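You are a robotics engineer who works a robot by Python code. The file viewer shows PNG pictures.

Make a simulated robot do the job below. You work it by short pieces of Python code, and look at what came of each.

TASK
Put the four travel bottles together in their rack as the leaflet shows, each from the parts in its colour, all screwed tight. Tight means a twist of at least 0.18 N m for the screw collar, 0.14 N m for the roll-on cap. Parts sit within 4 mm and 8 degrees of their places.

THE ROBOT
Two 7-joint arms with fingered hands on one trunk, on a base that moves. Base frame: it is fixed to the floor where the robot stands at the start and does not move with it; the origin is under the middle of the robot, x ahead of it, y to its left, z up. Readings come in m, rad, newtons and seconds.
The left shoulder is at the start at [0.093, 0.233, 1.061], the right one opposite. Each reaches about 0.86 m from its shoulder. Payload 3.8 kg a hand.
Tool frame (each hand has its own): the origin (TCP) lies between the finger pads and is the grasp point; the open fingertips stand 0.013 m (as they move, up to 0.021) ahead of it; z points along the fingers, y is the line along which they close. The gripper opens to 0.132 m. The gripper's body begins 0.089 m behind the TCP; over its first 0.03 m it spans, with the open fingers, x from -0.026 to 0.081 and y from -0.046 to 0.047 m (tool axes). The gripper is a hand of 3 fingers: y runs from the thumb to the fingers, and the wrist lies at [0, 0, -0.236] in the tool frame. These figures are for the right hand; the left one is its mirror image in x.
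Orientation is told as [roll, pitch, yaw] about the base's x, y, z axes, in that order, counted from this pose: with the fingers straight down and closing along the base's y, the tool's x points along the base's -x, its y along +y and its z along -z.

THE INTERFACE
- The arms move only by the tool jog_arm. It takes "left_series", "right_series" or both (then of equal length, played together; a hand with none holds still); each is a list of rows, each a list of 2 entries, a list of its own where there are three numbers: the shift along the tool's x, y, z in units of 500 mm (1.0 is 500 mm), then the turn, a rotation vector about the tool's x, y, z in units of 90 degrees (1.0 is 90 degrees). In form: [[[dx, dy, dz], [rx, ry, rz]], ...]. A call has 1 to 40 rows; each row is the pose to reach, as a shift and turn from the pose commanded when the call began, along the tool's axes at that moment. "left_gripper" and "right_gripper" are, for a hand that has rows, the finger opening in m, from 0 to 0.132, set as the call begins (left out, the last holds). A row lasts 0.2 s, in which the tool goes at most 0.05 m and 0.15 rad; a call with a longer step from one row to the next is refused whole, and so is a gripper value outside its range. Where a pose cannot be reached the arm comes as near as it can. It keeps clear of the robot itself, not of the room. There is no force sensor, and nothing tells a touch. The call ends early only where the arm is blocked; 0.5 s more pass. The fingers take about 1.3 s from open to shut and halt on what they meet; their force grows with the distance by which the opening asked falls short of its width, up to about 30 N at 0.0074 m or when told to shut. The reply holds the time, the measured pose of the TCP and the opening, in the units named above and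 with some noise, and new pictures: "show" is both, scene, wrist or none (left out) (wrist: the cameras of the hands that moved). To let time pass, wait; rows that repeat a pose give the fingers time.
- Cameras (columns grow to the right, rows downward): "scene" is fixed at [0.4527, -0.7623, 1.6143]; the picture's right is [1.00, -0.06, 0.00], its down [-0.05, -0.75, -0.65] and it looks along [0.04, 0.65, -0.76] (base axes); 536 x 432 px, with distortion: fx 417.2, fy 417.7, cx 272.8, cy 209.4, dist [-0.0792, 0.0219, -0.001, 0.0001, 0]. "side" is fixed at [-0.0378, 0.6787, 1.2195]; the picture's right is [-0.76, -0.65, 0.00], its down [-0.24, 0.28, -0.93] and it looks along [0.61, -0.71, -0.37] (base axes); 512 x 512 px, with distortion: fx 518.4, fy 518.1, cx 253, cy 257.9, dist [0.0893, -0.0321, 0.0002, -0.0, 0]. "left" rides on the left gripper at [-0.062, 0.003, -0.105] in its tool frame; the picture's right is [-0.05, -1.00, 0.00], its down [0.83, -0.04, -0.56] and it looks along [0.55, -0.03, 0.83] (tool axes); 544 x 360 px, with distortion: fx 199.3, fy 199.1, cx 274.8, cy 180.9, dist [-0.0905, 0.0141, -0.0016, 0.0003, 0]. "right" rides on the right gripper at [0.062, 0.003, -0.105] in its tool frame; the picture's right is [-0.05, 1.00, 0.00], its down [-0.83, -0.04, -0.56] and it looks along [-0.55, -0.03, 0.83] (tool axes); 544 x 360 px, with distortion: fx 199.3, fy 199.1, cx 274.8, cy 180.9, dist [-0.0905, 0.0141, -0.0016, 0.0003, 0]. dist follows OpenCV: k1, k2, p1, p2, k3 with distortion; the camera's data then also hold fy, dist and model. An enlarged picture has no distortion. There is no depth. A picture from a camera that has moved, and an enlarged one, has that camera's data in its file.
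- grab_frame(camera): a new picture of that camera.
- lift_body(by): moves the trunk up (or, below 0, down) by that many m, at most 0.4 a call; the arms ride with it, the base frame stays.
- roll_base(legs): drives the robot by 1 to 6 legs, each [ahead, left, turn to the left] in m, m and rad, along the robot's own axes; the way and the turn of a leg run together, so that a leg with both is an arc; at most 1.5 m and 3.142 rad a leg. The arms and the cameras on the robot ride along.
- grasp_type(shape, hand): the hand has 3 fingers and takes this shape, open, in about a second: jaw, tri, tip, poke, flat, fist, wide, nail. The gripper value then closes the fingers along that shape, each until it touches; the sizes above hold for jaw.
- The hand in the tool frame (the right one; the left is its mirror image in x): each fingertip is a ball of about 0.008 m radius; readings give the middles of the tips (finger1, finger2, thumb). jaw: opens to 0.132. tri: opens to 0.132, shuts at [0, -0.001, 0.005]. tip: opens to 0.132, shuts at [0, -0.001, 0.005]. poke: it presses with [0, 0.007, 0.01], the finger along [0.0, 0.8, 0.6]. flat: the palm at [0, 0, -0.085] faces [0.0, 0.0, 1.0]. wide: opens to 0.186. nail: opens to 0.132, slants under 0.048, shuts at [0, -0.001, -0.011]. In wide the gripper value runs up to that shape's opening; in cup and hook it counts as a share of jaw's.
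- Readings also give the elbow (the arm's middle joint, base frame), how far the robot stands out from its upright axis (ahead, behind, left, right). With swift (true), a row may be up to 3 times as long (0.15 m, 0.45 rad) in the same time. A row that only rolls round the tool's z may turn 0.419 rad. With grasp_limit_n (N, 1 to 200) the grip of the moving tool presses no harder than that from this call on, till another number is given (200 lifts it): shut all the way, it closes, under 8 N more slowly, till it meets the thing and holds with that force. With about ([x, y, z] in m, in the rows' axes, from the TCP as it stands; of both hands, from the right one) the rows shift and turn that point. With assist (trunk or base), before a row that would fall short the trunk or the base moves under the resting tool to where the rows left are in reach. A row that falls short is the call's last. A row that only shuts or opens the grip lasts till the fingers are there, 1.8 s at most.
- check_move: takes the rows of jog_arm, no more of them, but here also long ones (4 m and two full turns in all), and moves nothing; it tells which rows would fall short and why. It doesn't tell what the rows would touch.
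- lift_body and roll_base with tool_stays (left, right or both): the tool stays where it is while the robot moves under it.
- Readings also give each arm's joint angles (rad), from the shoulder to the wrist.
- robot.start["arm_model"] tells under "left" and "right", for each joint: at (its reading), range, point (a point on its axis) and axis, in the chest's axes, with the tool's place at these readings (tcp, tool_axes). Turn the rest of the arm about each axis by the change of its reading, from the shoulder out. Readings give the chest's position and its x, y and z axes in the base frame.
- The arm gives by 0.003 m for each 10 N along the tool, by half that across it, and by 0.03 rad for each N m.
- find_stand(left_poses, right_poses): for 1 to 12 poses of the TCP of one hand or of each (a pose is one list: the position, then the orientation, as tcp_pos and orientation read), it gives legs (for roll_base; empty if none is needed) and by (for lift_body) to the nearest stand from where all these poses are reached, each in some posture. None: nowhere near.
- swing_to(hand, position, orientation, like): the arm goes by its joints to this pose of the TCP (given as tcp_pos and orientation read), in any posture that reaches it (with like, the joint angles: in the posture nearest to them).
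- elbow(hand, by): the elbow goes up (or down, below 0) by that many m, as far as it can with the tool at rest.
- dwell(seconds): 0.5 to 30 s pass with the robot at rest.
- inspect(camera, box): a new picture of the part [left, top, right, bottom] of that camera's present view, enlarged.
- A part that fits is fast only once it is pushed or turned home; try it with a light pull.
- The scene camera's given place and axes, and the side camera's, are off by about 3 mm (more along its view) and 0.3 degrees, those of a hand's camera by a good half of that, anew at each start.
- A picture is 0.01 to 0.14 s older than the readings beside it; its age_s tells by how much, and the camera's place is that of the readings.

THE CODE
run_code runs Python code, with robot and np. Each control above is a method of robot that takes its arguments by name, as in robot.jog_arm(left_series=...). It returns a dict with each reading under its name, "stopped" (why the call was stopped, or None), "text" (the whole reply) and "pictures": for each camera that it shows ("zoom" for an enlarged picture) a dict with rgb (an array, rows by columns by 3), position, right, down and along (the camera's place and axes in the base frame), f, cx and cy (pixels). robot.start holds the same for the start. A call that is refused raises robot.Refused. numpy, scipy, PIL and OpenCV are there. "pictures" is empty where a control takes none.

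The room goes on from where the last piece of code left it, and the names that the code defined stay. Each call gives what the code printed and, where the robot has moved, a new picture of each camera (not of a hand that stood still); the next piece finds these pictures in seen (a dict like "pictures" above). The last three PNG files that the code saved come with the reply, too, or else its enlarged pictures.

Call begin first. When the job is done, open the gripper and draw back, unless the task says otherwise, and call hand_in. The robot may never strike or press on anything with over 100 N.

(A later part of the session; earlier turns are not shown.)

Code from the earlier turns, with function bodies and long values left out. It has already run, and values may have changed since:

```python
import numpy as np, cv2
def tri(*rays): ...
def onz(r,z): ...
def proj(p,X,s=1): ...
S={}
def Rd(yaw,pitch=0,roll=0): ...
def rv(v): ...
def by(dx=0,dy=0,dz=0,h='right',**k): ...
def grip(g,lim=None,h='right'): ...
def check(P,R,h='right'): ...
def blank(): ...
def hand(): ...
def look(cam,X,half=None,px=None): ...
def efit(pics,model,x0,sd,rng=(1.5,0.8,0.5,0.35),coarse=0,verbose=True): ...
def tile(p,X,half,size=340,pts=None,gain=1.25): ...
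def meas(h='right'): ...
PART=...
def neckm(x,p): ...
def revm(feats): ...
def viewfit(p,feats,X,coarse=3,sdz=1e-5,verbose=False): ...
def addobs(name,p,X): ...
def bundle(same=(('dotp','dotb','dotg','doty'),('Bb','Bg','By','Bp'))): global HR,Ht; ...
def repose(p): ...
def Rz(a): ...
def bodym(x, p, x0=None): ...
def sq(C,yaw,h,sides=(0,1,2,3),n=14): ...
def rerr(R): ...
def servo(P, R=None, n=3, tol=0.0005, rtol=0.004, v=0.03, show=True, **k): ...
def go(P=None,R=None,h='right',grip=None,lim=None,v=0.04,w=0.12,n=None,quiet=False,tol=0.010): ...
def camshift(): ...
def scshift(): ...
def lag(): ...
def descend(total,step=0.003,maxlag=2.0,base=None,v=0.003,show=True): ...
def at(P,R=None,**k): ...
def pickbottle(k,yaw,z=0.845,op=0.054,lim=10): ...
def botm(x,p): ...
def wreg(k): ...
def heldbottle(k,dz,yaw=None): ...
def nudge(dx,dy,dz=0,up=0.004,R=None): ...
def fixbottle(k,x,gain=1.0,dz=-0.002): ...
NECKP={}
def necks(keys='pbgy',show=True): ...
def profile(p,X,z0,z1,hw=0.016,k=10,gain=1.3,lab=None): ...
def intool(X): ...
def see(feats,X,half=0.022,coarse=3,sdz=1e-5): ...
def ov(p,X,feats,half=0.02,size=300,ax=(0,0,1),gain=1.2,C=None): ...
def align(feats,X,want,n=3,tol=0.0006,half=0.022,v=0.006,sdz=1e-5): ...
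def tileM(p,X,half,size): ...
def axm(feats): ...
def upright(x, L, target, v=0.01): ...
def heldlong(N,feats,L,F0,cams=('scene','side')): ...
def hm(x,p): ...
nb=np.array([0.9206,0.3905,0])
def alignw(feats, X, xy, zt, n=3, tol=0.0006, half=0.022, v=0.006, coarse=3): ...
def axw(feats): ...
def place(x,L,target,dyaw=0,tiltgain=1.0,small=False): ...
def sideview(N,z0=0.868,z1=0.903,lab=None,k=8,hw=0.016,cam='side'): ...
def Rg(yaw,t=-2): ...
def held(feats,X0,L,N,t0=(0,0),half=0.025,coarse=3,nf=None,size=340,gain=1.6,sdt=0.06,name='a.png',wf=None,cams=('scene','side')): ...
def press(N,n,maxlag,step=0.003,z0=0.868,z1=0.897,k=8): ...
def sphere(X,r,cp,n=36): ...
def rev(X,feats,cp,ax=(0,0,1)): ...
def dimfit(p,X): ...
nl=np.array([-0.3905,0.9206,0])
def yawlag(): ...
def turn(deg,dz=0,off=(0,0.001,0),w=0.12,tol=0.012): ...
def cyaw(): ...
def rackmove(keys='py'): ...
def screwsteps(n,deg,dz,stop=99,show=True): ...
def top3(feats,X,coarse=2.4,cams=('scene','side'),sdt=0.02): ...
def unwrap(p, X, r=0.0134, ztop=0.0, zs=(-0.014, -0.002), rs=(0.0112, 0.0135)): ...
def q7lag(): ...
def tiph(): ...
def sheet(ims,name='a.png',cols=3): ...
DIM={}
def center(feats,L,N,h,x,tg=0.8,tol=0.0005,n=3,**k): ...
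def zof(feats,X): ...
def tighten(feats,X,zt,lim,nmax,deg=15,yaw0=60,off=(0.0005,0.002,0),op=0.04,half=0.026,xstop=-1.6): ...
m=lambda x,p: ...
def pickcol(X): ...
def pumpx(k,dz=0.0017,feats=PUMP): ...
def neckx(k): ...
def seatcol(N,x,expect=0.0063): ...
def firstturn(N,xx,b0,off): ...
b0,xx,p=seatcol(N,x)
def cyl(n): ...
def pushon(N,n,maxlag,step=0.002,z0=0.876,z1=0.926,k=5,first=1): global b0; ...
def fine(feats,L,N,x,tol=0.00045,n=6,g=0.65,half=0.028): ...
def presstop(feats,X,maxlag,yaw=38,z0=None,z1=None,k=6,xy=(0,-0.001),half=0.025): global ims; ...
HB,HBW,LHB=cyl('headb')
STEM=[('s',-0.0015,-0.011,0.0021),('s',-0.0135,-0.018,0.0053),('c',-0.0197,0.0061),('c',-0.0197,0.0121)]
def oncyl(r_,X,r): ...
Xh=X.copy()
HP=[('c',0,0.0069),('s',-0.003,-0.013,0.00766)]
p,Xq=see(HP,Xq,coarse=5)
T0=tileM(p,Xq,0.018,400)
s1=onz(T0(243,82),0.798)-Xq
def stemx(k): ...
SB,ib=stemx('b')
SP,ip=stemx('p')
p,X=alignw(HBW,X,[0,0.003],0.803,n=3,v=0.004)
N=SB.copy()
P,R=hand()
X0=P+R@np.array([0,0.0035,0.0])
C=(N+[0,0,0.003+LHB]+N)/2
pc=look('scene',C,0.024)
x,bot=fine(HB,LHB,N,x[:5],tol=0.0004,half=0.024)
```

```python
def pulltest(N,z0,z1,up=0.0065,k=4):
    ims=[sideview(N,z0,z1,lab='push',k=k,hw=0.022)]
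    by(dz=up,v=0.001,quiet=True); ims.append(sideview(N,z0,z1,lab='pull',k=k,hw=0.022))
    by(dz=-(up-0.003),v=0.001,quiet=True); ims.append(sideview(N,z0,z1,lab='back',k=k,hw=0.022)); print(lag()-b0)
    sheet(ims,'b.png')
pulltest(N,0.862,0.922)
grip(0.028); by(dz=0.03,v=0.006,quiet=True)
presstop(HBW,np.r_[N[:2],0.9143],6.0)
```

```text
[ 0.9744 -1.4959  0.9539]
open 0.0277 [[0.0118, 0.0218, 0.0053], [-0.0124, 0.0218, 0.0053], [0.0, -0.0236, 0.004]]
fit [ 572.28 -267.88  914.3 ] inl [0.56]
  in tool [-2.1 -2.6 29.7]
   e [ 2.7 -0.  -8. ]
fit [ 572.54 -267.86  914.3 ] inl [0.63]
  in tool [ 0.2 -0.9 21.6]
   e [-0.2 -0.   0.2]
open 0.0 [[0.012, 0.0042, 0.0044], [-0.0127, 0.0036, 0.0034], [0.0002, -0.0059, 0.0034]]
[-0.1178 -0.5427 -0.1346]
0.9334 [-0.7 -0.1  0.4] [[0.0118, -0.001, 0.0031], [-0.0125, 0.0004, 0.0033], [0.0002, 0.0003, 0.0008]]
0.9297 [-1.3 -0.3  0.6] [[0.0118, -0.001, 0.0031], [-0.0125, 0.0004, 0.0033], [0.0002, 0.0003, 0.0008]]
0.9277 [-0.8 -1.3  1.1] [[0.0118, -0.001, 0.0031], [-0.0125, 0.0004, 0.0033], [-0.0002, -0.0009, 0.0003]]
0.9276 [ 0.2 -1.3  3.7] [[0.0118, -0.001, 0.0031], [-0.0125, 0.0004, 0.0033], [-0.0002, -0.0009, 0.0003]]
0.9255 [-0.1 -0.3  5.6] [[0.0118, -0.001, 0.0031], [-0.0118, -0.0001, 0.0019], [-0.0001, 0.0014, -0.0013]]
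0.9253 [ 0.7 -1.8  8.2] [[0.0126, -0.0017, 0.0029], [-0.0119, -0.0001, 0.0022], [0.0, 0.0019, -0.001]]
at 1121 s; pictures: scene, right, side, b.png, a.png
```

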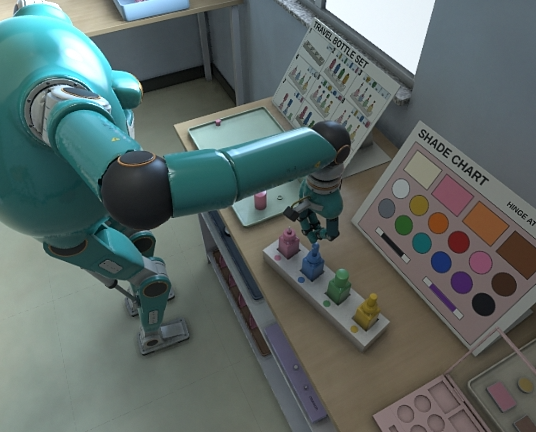

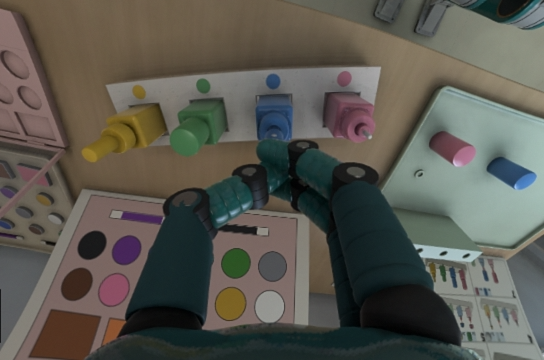

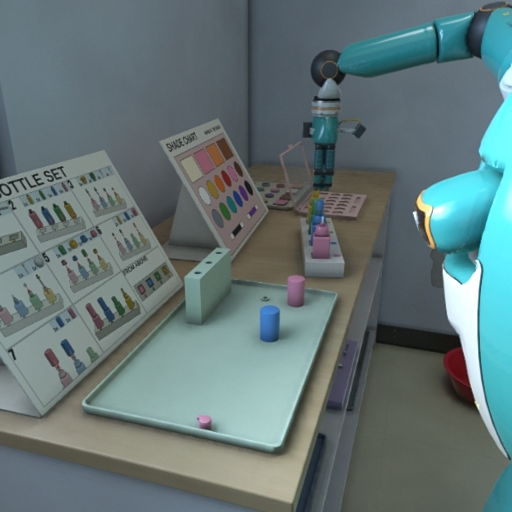

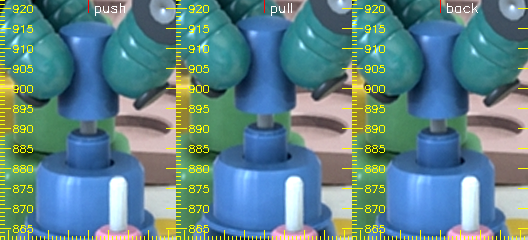

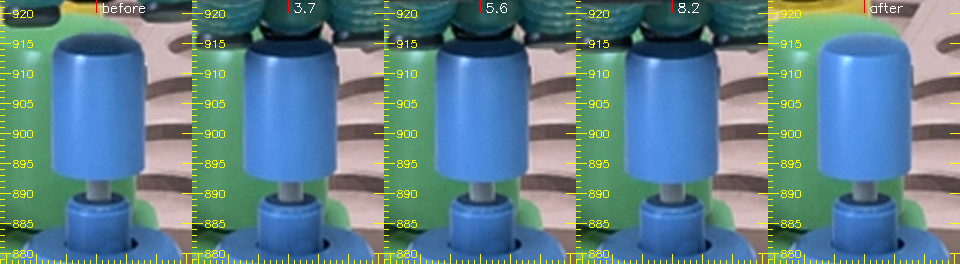

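```python
import inspect as _i
print(hand())
print(Xq, HP, SP, SB)
for k in ['overp','overb']: print(k, DIM[k], PART.get(k))
print(PART.keys())
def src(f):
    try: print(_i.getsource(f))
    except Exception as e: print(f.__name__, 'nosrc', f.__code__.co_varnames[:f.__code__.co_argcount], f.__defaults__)
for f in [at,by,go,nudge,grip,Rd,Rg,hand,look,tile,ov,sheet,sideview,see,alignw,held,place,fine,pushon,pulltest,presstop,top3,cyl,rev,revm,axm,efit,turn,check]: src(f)
```

```text
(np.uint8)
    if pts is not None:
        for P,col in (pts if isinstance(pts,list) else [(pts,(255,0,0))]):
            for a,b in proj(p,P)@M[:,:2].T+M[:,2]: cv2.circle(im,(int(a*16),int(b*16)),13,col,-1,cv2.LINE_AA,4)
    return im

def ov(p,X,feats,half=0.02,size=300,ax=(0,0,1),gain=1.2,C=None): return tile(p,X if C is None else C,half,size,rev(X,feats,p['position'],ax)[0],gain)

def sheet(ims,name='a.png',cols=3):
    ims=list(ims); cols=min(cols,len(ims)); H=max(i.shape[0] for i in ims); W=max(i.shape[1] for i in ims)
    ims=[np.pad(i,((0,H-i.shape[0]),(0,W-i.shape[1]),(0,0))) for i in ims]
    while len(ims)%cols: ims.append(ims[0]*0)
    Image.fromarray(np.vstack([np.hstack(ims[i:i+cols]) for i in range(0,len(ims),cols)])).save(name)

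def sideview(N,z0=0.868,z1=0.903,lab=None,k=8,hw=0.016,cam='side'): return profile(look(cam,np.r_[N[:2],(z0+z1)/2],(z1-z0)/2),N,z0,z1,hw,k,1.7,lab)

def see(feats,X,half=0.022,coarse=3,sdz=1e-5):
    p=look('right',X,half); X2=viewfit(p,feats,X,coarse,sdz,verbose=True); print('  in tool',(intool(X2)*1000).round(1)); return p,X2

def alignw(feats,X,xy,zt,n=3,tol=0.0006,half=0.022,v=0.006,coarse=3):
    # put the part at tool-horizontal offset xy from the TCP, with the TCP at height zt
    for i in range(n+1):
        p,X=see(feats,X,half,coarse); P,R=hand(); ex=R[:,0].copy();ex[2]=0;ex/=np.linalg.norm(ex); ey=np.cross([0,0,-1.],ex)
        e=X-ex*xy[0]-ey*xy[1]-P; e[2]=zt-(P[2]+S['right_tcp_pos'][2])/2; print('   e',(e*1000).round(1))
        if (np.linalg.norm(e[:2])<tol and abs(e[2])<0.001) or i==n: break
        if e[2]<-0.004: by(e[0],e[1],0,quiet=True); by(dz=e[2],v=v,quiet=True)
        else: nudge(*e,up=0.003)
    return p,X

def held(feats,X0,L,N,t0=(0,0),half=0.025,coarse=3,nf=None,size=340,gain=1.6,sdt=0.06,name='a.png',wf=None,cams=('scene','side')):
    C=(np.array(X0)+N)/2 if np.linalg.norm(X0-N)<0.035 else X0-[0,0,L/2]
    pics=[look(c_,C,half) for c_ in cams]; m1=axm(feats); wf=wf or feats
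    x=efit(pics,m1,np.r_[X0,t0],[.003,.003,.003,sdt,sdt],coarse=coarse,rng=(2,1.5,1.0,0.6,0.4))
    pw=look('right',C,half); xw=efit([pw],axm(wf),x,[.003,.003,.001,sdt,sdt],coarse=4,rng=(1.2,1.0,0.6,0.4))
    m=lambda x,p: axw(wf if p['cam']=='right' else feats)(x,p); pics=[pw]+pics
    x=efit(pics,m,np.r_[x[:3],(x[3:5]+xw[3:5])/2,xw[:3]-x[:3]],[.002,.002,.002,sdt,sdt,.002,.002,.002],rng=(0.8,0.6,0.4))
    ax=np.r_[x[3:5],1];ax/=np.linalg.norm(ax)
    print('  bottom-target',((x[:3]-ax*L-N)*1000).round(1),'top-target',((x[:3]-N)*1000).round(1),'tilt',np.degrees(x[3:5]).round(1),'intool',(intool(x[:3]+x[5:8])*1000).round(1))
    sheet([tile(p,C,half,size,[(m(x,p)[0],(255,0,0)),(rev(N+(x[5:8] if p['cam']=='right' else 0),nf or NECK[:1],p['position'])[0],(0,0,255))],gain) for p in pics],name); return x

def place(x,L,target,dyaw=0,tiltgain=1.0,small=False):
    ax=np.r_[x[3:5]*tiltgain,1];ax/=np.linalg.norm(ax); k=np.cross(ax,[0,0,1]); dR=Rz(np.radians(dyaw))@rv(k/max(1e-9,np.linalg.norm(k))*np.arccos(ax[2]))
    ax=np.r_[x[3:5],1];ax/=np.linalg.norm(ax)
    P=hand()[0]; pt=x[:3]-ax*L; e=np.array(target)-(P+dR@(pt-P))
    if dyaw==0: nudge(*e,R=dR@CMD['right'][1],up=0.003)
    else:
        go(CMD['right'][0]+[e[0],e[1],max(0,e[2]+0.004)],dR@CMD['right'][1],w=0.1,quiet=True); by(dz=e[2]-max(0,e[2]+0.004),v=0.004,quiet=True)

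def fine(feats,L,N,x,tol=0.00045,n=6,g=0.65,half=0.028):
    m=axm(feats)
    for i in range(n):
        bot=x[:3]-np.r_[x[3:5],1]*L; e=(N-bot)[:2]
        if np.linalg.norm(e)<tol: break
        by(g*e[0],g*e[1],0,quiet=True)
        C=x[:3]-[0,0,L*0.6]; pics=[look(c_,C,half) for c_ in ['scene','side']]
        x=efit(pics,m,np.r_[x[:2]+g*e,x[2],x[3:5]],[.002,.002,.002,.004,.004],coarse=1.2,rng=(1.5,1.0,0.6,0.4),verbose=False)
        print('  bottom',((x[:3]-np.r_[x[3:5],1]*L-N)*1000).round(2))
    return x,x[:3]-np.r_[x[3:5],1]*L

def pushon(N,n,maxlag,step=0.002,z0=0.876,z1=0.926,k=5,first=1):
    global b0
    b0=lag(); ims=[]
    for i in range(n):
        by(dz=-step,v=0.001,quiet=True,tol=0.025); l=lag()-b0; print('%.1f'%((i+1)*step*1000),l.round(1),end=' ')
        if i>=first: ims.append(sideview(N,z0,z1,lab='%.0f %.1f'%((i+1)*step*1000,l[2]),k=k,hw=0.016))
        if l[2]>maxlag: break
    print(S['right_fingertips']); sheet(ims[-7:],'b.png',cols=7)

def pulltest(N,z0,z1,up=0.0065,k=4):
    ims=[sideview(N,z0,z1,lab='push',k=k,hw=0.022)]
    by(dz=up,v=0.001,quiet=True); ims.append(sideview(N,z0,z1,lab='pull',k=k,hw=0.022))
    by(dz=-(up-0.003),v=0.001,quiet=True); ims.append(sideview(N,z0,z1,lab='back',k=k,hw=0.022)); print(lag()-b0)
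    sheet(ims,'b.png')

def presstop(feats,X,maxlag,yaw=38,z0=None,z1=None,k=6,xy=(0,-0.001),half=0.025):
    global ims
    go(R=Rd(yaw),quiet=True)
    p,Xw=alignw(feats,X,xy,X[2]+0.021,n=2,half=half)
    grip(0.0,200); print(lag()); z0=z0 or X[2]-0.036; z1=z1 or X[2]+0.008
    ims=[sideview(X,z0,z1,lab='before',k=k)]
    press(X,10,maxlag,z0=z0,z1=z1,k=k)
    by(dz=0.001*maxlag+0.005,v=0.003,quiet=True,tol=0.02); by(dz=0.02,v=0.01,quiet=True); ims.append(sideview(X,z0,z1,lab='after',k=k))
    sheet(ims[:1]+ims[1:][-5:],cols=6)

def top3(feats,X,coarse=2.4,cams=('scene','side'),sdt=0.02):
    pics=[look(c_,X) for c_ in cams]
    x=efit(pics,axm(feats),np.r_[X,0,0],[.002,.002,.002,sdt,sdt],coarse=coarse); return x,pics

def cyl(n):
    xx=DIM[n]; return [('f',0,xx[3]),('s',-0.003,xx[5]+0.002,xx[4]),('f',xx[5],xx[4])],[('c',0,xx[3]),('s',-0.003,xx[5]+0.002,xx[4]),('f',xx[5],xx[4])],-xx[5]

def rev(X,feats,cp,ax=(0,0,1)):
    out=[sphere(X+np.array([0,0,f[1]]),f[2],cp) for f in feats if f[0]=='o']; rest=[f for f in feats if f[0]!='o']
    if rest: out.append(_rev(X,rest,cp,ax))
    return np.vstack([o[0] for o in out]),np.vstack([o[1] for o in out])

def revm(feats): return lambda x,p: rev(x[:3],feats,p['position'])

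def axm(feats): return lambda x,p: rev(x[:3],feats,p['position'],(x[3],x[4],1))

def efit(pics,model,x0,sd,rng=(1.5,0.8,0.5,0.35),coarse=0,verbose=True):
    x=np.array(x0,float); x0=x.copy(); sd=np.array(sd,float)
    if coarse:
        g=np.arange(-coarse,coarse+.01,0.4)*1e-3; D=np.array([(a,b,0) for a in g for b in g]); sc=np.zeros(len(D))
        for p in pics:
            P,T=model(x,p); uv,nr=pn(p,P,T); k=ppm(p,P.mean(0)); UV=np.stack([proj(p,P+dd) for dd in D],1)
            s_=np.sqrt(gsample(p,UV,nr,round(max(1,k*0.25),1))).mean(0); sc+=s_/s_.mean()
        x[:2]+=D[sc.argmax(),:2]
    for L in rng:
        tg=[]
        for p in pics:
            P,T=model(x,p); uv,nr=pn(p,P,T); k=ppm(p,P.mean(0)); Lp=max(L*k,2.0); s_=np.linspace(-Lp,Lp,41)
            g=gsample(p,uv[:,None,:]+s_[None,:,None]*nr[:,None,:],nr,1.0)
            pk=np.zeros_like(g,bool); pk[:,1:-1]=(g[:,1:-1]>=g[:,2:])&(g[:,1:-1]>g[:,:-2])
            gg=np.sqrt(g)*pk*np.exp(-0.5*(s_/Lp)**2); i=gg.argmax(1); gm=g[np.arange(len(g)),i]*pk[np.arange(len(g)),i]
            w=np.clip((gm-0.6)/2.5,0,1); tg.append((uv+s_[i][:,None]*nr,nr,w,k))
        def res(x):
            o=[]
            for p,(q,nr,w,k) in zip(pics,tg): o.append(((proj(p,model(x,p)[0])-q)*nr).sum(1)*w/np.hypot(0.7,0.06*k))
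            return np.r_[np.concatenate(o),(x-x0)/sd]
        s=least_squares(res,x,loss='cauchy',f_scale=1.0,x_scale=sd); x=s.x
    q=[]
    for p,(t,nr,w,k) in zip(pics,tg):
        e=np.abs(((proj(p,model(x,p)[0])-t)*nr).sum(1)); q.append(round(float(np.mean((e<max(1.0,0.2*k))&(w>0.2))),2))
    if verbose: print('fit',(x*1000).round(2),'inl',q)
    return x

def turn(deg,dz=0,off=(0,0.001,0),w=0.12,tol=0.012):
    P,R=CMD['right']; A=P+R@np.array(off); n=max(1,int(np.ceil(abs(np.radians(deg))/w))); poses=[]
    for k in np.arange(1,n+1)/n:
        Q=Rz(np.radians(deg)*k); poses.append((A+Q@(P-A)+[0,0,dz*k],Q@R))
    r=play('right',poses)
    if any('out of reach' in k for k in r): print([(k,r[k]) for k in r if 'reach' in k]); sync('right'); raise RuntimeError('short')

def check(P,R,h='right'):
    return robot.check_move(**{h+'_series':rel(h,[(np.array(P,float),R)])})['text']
at 1121 s; pictures: none, as the robot has not moved
```

```python
print(hand())
print(Xq, HP, SP, SB)
for k in ['overp','overb']: print(k, DIM[k], PART.get(k))
print(PART.keys())
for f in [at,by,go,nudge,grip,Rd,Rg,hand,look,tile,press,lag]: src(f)
```

```text
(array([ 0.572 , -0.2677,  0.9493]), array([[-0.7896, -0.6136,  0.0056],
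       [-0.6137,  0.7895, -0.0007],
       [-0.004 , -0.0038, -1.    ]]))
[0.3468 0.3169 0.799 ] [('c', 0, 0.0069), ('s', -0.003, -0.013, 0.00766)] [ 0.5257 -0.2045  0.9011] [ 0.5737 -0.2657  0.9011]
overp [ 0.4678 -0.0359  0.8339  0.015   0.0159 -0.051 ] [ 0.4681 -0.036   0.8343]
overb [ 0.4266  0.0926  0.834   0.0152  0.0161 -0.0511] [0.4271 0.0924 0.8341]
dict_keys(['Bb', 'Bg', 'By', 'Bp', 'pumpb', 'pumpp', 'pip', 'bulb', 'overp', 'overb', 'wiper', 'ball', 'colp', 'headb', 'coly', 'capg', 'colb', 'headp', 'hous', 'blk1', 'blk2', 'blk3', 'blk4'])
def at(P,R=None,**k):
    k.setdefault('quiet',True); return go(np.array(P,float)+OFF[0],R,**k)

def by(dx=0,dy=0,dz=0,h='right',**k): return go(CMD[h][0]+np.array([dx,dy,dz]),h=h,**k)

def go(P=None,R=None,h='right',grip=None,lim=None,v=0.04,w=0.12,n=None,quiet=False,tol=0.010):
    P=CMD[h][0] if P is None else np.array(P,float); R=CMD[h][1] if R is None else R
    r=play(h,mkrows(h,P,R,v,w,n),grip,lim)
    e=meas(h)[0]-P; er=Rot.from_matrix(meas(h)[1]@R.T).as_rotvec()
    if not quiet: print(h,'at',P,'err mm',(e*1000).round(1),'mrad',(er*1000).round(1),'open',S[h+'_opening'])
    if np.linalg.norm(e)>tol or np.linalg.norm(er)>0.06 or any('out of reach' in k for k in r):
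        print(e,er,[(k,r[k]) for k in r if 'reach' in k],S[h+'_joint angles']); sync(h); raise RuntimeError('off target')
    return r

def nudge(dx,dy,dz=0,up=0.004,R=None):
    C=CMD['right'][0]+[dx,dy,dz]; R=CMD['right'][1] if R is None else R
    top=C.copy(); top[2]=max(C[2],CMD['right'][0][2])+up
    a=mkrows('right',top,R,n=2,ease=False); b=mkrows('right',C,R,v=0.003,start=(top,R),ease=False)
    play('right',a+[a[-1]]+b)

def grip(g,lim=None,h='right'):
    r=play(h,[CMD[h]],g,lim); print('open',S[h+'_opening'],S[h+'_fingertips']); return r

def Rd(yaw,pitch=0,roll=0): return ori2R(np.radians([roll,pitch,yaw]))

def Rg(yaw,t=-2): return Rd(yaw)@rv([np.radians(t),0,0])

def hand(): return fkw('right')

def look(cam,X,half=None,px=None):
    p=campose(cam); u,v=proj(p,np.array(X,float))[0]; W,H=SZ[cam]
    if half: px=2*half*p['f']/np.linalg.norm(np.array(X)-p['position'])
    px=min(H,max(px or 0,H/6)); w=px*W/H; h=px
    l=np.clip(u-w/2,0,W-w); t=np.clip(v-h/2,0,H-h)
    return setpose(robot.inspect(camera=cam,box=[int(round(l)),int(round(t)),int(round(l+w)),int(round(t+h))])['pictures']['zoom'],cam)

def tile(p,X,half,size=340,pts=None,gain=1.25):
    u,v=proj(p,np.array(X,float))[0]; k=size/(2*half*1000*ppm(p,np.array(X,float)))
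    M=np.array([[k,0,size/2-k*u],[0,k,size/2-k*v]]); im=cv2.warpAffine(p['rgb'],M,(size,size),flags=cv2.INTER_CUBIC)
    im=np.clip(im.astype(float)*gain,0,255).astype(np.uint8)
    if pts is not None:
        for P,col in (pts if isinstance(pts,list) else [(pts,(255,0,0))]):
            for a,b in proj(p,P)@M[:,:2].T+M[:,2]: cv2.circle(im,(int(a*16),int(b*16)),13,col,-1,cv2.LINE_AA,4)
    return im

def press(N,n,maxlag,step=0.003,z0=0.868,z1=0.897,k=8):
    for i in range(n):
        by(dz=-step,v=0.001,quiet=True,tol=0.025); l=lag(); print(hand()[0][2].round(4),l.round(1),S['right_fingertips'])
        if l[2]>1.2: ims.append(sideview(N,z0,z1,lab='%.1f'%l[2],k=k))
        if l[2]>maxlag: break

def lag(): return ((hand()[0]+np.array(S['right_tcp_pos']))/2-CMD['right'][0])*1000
at 1121 s; pictures: none, as the robot has not moved
```

```python
by(dz=0.03,quiet=True)
at([0.45,0.05,0.97],Rd(80))
at([Xq[0],Xq[1],0.90],Rg(123),grip=0.05)
at([Xq[0],Xq[1],0.845],Rg(123))
grip(0.04,10)
print(hand(),S['right_joint angles'])
pw=look('right',Xq,0.03); ps=look('scene',Xq,0.03); pd=look('side',Xq,0.03)
sheet([ov(p,Xq,HP,0.03,500) for p in [pw,ps,pd]])
```

```text
open 0.0395 [[0.0124, 0.0271, 0.0043], [-0.012, 0.0265, 0.0048], [0.0, -0.0279, 0.0035]]
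(array([0.3453, 0.3149, 0.8441]), array([[ 0.5435, -0.8388, -0.0299],
       [-0.8394, -0.5431, -0.0223],
       [ 0.0025,  0.0373, -0.9994]])) [1.707, 0.241, -1.381, 1.367, 1.487, -1.463, -1.848]
at 1128 s; pictures: scene, right, side, a.png
```

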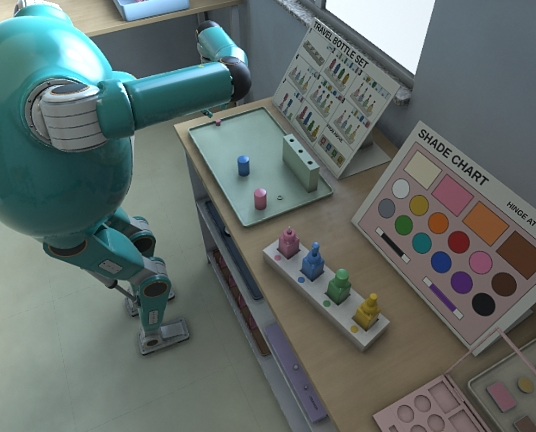

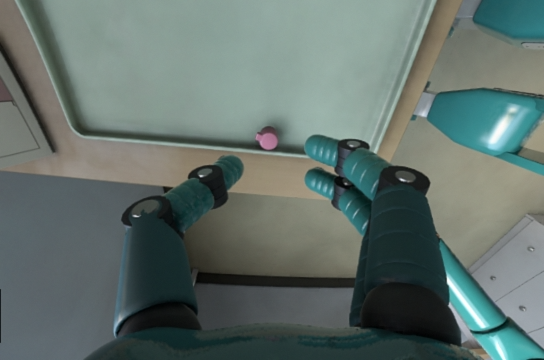

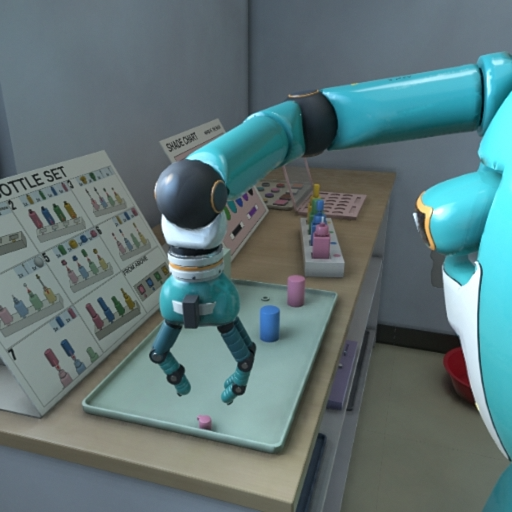

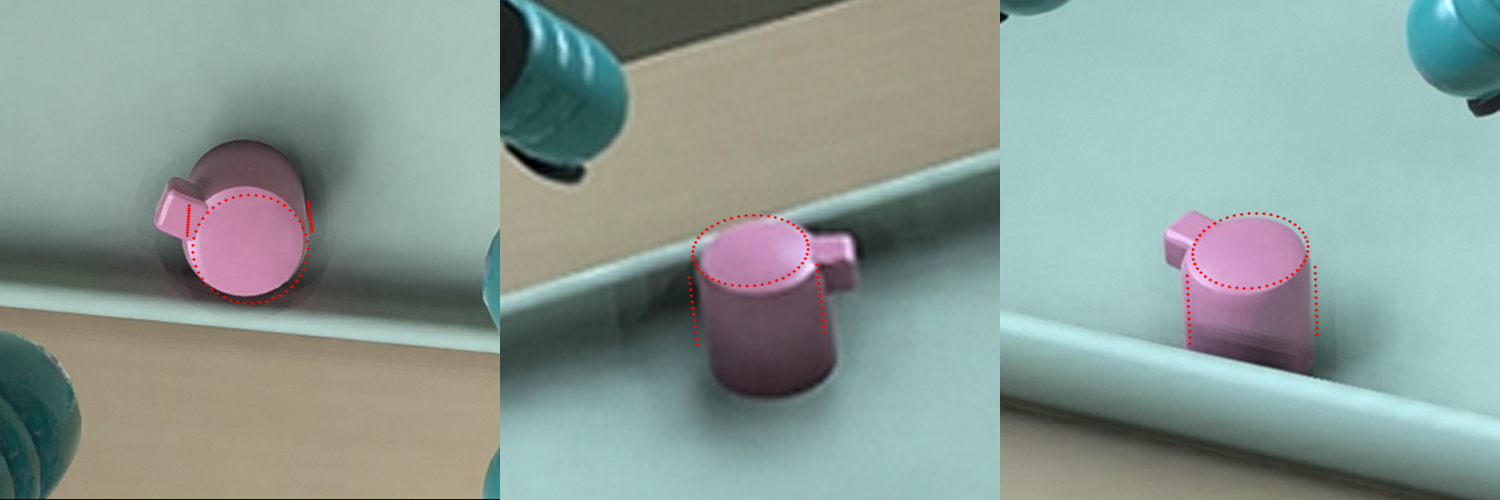

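```python
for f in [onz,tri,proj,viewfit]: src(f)
Xq[2]=0.7985
grip(0.026,5)
p,Xq2=alignw(HP,Xq,[-0.00665,0.0018],0.822,n=2)
im=tile(p,Xq2,0.025,900,rev(Xq2,HP,p['position'])[0])
def spout(X,az,r0=0.0072,r1=0.0113,w=0.00275,dz=0):
    u=np.array([np.cos(np.radians(az)),np.sin(np.radians(az)),0]); v=np.array([-u[1],u[0],0])
    pts=[X+u*r+v*s*w+[0,0,dz] for r in np.linspace(r0,r1,6) for s in (-1,1)]+[X+u*r1+v*s*w+[0,0,dz] for s in np.linspace(-1,1,7)]
    return np.array(pts)
rim=np.array([Xq2+nl*0.0123+nb*s+[0,0,-0.005] for s in np.linspace(-0.03,0.03,30)]) if len(nl)==3 else None
sheet([tile(p,Xq2,0.025,900,[(rev(Xq2,HP,p['position'])[0],(255,0,0)),(spout(Xq2,5),(0,0,255)),(rim,(255,255,0))])])
```

```text
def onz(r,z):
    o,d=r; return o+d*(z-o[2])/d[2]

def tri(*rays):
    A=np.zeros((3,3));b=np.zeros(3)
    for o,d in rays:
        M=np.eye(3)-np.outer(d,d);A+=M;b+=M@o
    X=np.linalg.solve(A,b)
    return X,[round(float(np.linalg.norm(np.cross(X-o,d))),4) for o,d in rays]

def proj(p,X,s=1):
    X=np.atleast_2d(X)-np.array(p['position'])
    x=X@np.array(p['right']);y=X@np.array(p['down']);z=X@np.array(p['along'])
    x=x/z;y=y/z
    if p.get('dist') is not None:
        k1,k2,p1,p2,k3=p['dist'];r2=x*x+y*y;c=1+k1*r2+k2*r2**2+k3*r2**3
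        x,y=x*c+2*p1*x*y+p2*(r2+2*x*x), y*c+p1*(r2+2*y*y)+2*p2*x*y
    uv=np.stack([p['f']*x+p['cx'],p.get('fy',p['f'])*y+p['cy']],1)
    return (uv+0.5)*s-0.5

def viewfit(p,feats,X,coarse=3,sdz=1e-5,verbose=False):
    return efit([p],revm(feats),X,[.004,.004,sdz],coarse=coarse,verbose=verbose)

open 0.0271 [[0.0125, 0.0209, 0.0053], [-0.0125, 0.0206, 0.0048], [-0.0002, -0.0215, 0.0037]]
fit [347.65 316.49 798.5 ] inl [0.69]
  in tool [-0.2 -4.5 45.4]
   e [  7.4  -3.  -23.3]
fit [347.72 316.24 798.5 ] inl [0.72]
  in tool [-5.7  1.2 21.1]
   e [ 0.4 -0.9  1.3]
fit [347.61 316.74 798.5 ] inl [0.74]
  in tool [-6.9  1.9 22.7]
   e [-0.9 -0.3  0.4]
at 1133 s; pictures: scene, right, side, a.png
```

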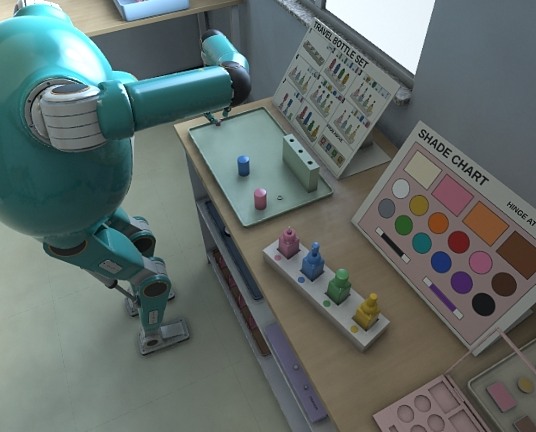

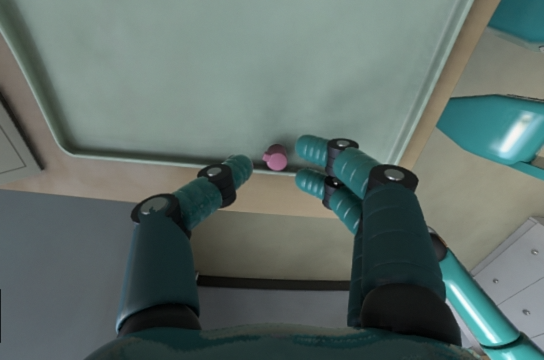

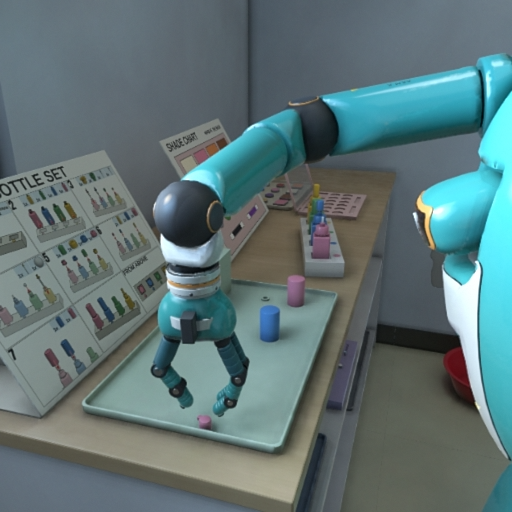

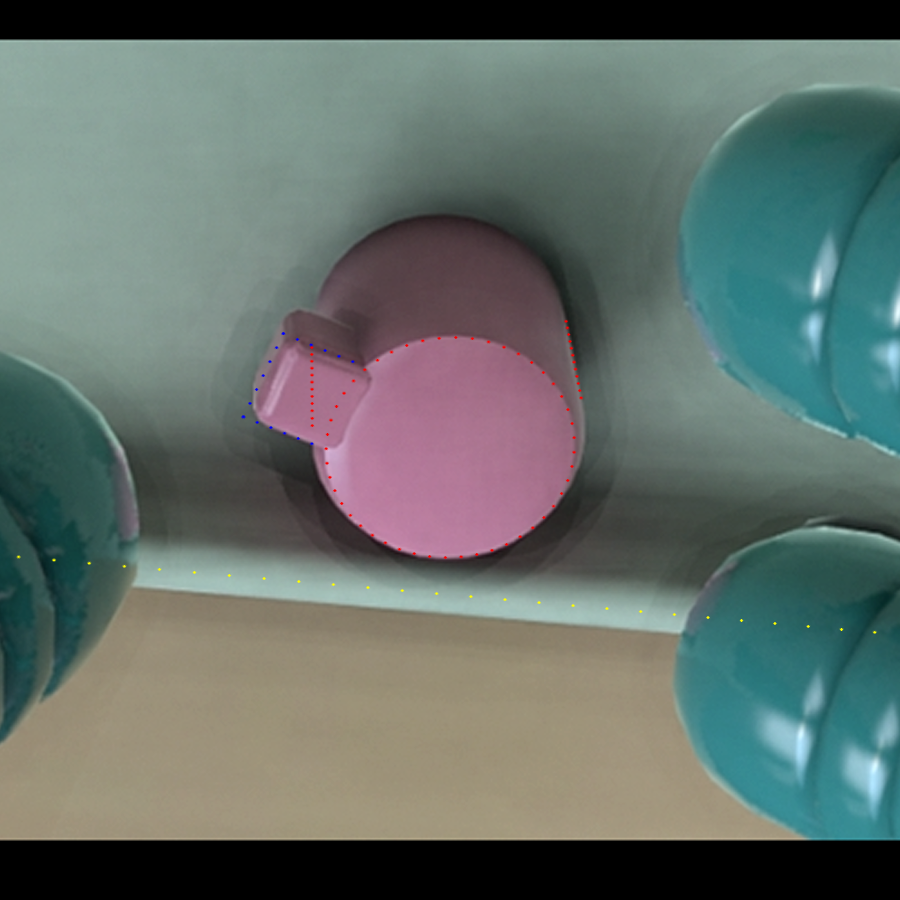

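```python
grip(0.022,5)
p,Xq2=alignw(HP,Xq2,[-0.00665,0.0018],0.806,n=2,v=0.004,tol=0.0005)
def tips():
    P,R=hand(); return [P+R@np.array(t) for t in S['right_fingertips']]
def tipview(X,half=0.03,size=500,cams=('right','scene','side')):
    ims=[]
    for c in cams:
        p=look(c,X,half); ims.append(tile(p,X,half,size,[(np.vstack([sphere(t,0.008,p['position'])[0] for t in tips()]),(255,255,0)),(rev(X,HP,p['position'])[0],(255,0,0))]))
    return ims
print(np.array(tips()),lag())
sheet(tipview(Xq2))
```

```text
open 0.0231 [[0.012, 0.0187, 0.0048], [-0.0119, 0.0189, 0.0055], [0.0005, -0.0203, 0.0039]]
fit [348.16 316.5  798.5 ] inl [0.71]
  in tool [-7.   1.6 22.9]
   e [ -0.8  -0.1 -15.7]
fit [348.28 315.65 798.5 ] inl [0.75]
  in tool [-6.2  0.7  7.4]
   e [ 1.   0.1 -0.9]
fit [347.54 315.8  798.5 ] inl [0.74]
  in tool [-7.   2.6  5.6]
   e [-1.1 -0.2  0.7]
[[0.3444 0.2908 0.7993]
 [0.3312 0.311  0.7992]
 [0.3709 0.322  0.7993]] [-0.2031 -1.0114 -2.1004]
at 1137 s; pictures: scene, right, side, a.png
```

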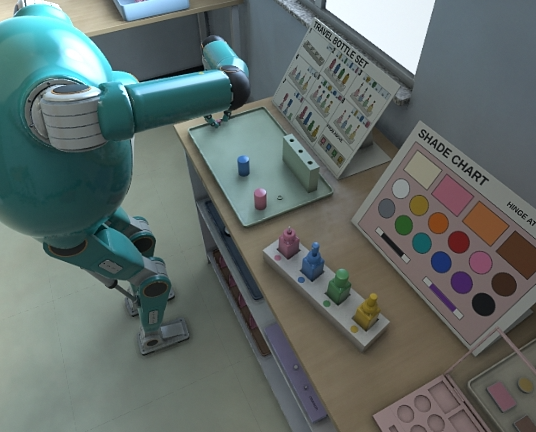

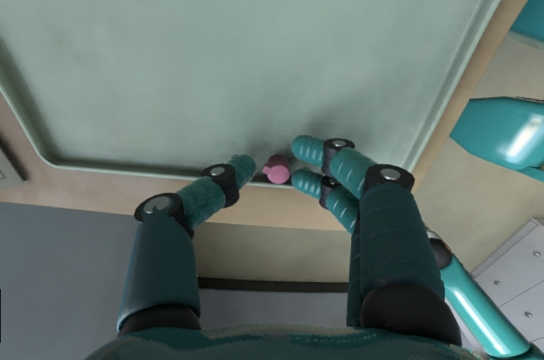

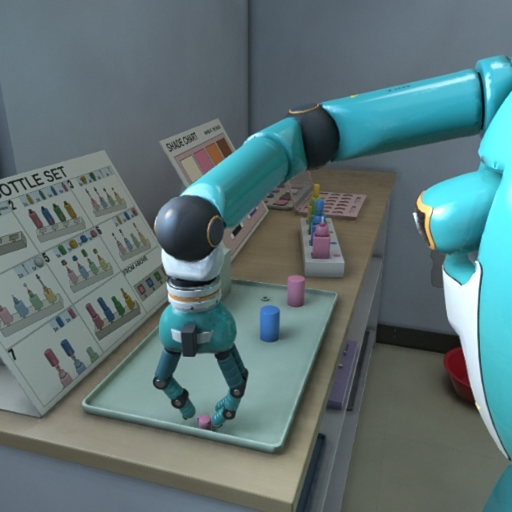

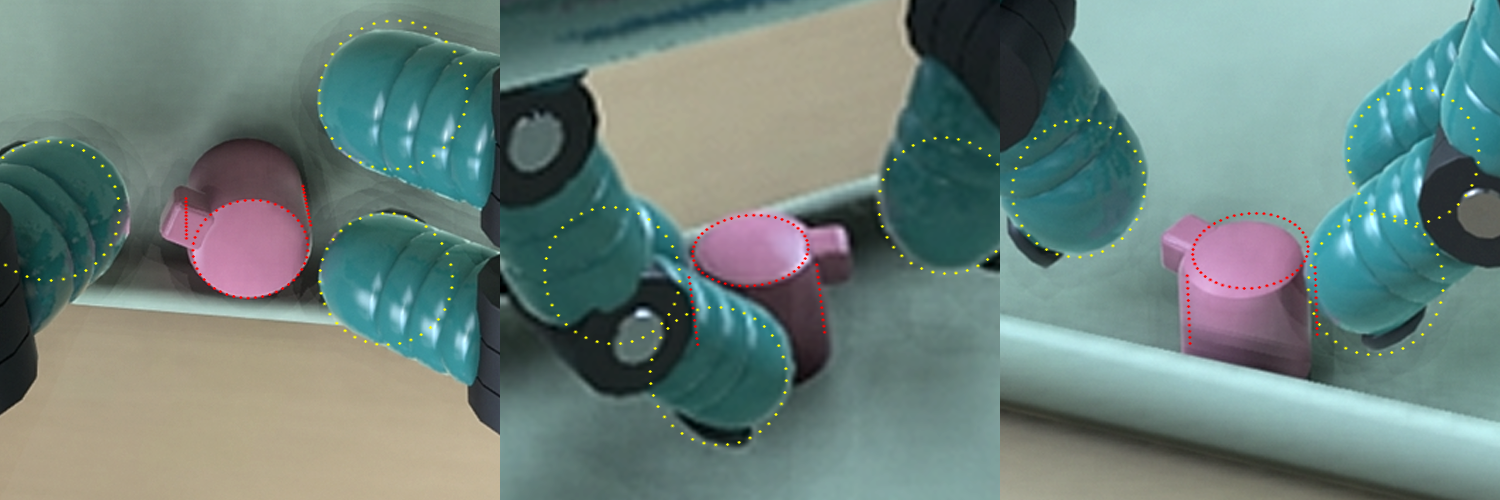

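```python
P,R=hand(); ey=R[:,1].copy(); ey[2]=0; ex=R[:,0].copy(); ex[2]=0
d=ey*0.001
by(d[0],d[1],0,quiet=True)
b0=lag()
for i in range(2):
    by(dz=-0.002,v=0.001,quiet=True); print(lag()-b0, np.array(tips())[:,2])
p,X3=see(HP,Xq2)
sheet(tipview(X3))
```

```text
[ 0.3977 -1.4005 -0.1483] [0.7972 0.7972 0.7973]
[-0.0221 -1.7949  0.2966] [0.7963 0.7962 0.7964]
fit [348.54 315.99 798.5 ] inl [0.78]
  in tool [-7.2  1.8  2.6]
at 1139 s; pictures: scene, right, side, a.png
```

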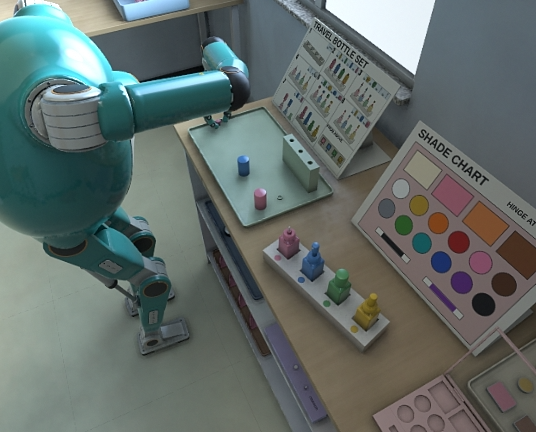

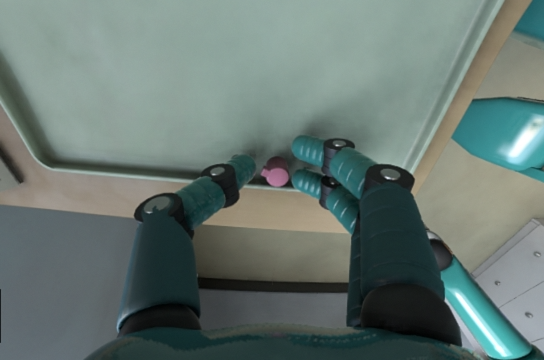

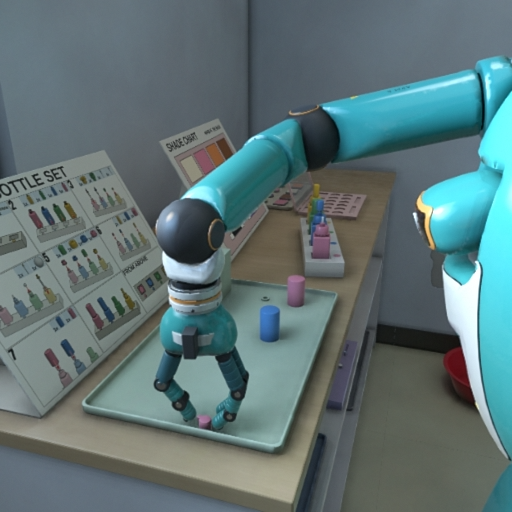

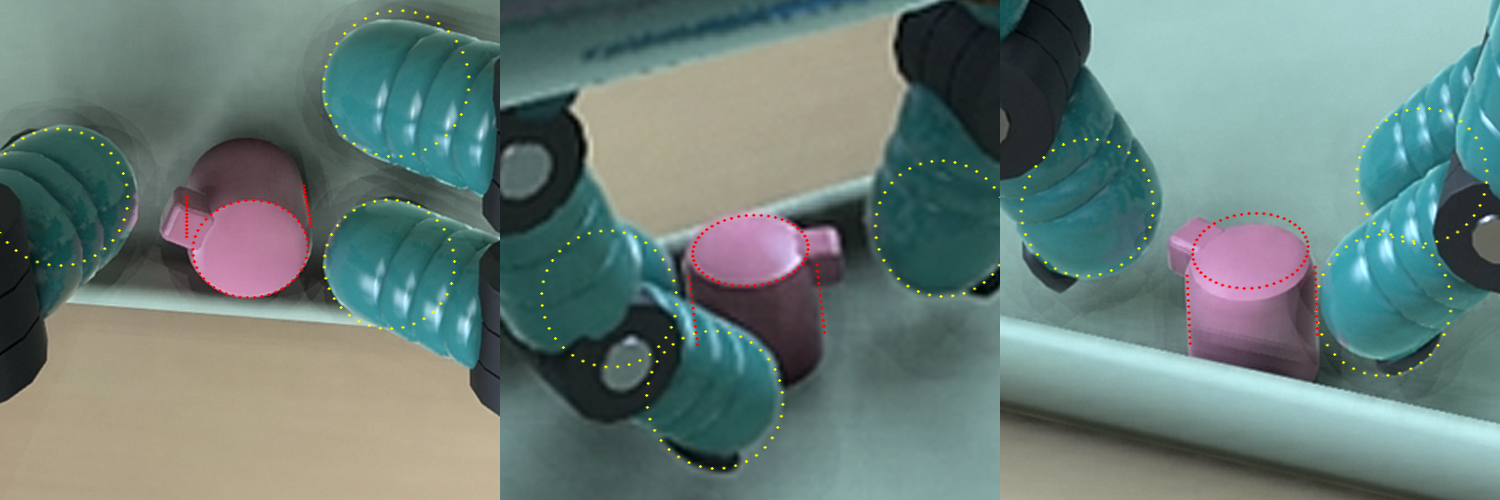

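```python
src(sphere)
HPF=[('c',0,0.0069),('s',-0.006,-0.012,0.00766)]
pics=[look(c_,X3,0.03) for c_ in ['scene','side']]
xh=efit(pics,revm([('c',0,0.0069)]),X3,[.003,.003,.003],coarse=2)
T=tips()
def tipm(x,p):
    P,Tn=sphere(x[:3],x[3],p['position']); uv=proj(p,P); c=proj(p,x[:3])[0]
    return P[idx[p['cam']]],Tn[idx[p['cam']]]
res={}
for name,t,sg in [('thumb',T[2],1),('f2',T[1],-1)]:
    idx={}
    for p in pics:
        P,Tn=sphere(t,0.0075,p['position']); uv=proj(p,P); c=proj(p,t)[0]; h=proj(p,X3)[0]; dv=(h-c); dv/=np.linalg.norm(dv); dv=dv+[0,0.35]; dv/=np.linalg.norm(dv)
        dd=(uv-c); dd/=np.linalg.norm(dd,axis=1)[:,None]; idx[p['cam']]=dd@dv>0.2
    ps_=pics if name=='thumb' else pics[1:]
    x=efit(ps_,tipm,np.r_[t,0.0075],[.002,.002,.002,.0003]); res[name]=x; print(name,'rel head',((x[:3]-xh)*1000).round(1),'FK',((t-X3)*1000).round(1))
sheet([tile(p,X3,0.03,700,[(np.vstack([sphere(res[n][:3],res[n][3],p['position'])[0] for n in res]),(255,255,0)),(rev(xh,HPF,p['position'])[0],(255,0,0))]) for p in pics])
```

```text
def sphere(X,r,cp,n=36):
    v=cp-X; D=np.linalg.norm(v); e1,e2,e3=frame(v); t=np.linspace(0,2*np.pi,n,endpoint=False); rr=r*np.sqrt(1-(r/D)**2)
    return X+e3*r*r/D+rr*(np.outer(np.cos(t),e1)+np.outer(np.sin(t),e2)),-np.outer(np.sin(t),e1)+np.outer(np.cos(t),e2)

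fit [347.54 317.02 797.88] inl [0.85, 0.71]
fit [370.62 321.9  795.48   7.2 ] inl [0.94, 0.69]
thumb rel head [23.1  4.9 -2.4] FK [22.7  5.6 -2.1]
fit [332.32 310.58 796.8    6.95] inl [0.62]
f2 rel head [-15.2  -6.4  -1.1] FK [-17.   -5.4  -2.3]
at 1139 s; pictures: a.png
```

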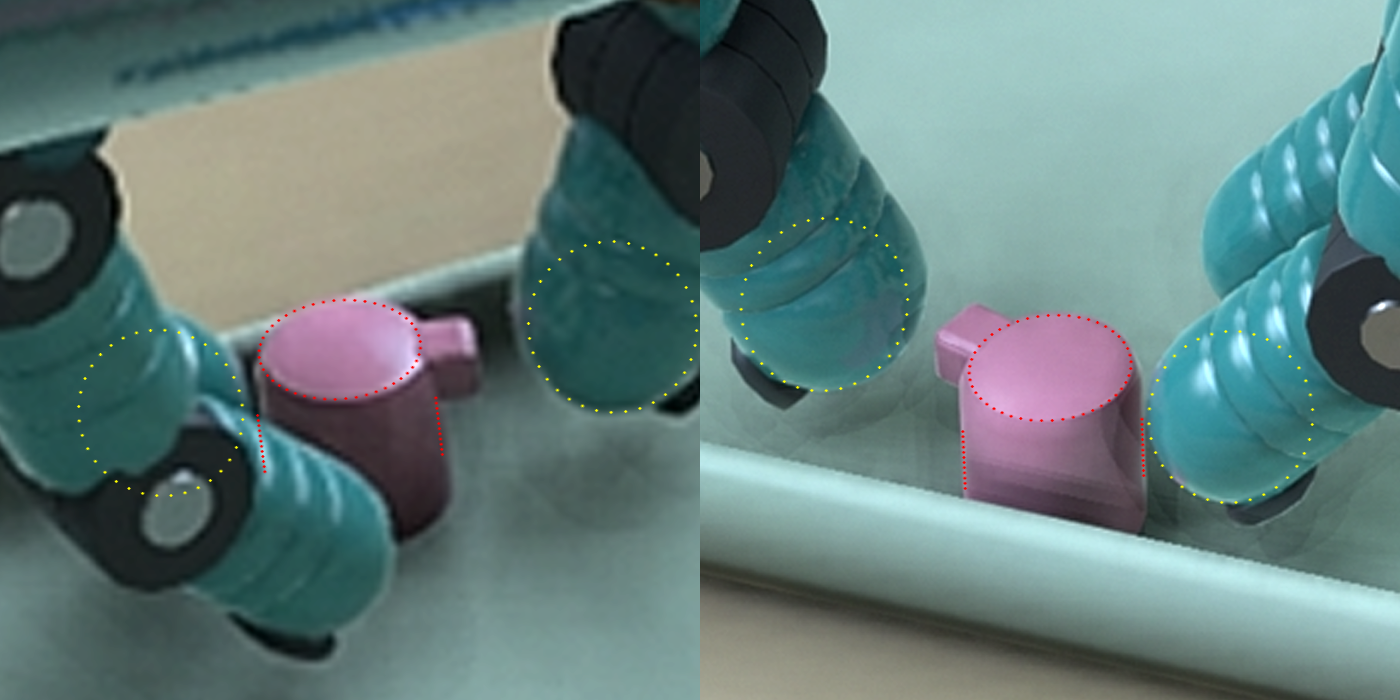

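```python
d=-ex*0.0004
by(d[0],d[1],-0.0004,quiet=True)
grip(0.0,4)
p,X4=see(HP,X3)
sheet(tipview(X4))
```

```text
open 0.0125 [[0.0123, 0.0083, 0.0054], [-0.0121, 0.0162, 0.0063], [-0.0005, -0.0184, 0.0036]]
fit [349.31 316.39 798.5 ] inl [0.79]
  in tool [-6.8  0.9  2.5]
at 1141 s; pictures: scene, right, side, a.png
```

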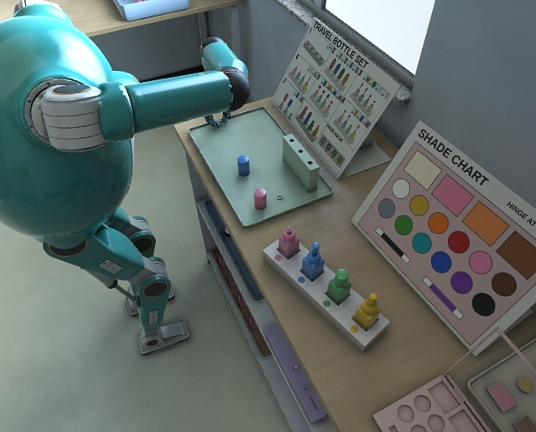

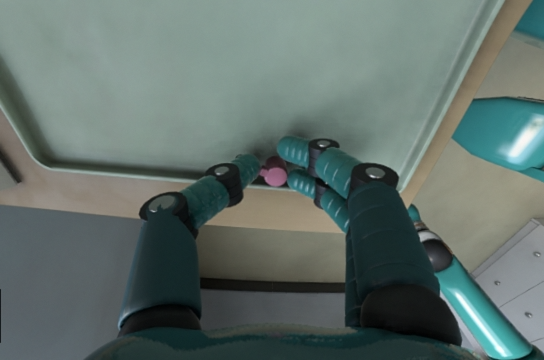

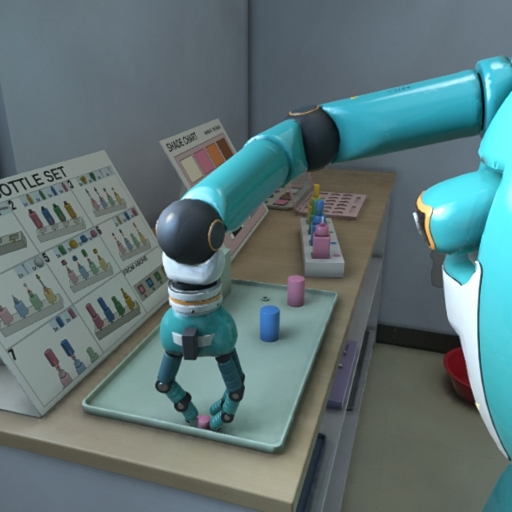

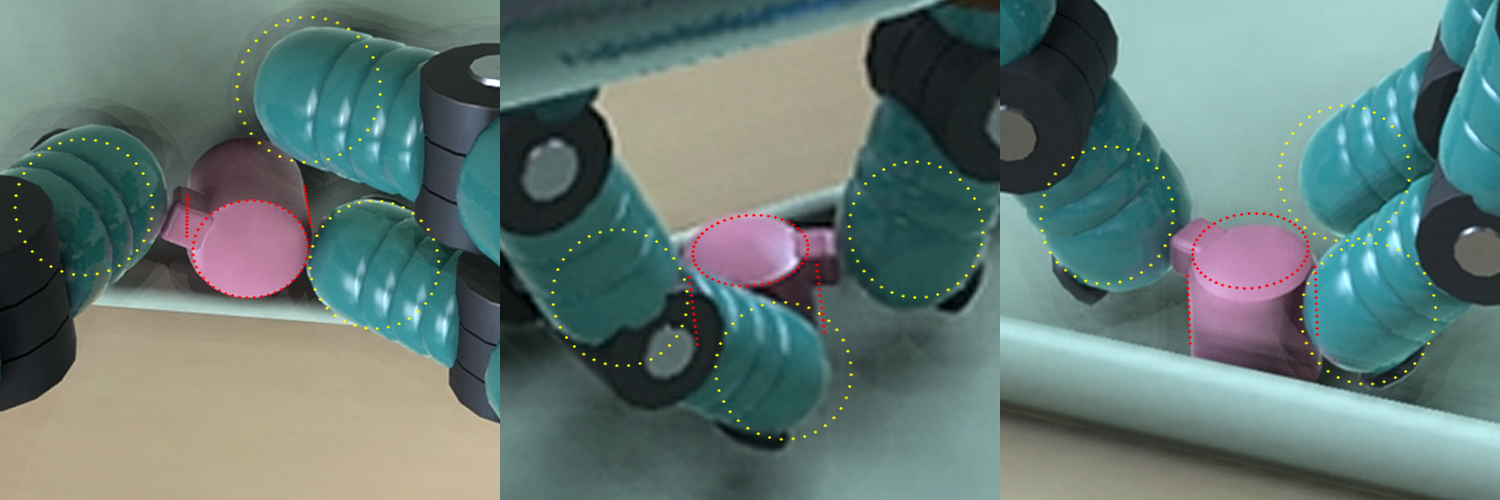

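```python
by(dz=0.004,v=0.001,quiet=True)
p,X5=see(HP,X4+[0,0,0.004])
sheet(tipview(X5))
```

```text
fit [348.37 316.11 802.5 ] inl [0.68]
  in tool [-6.8  1.4  1.6]
at 1143 s; pictures: scene, right, side, a.png
```

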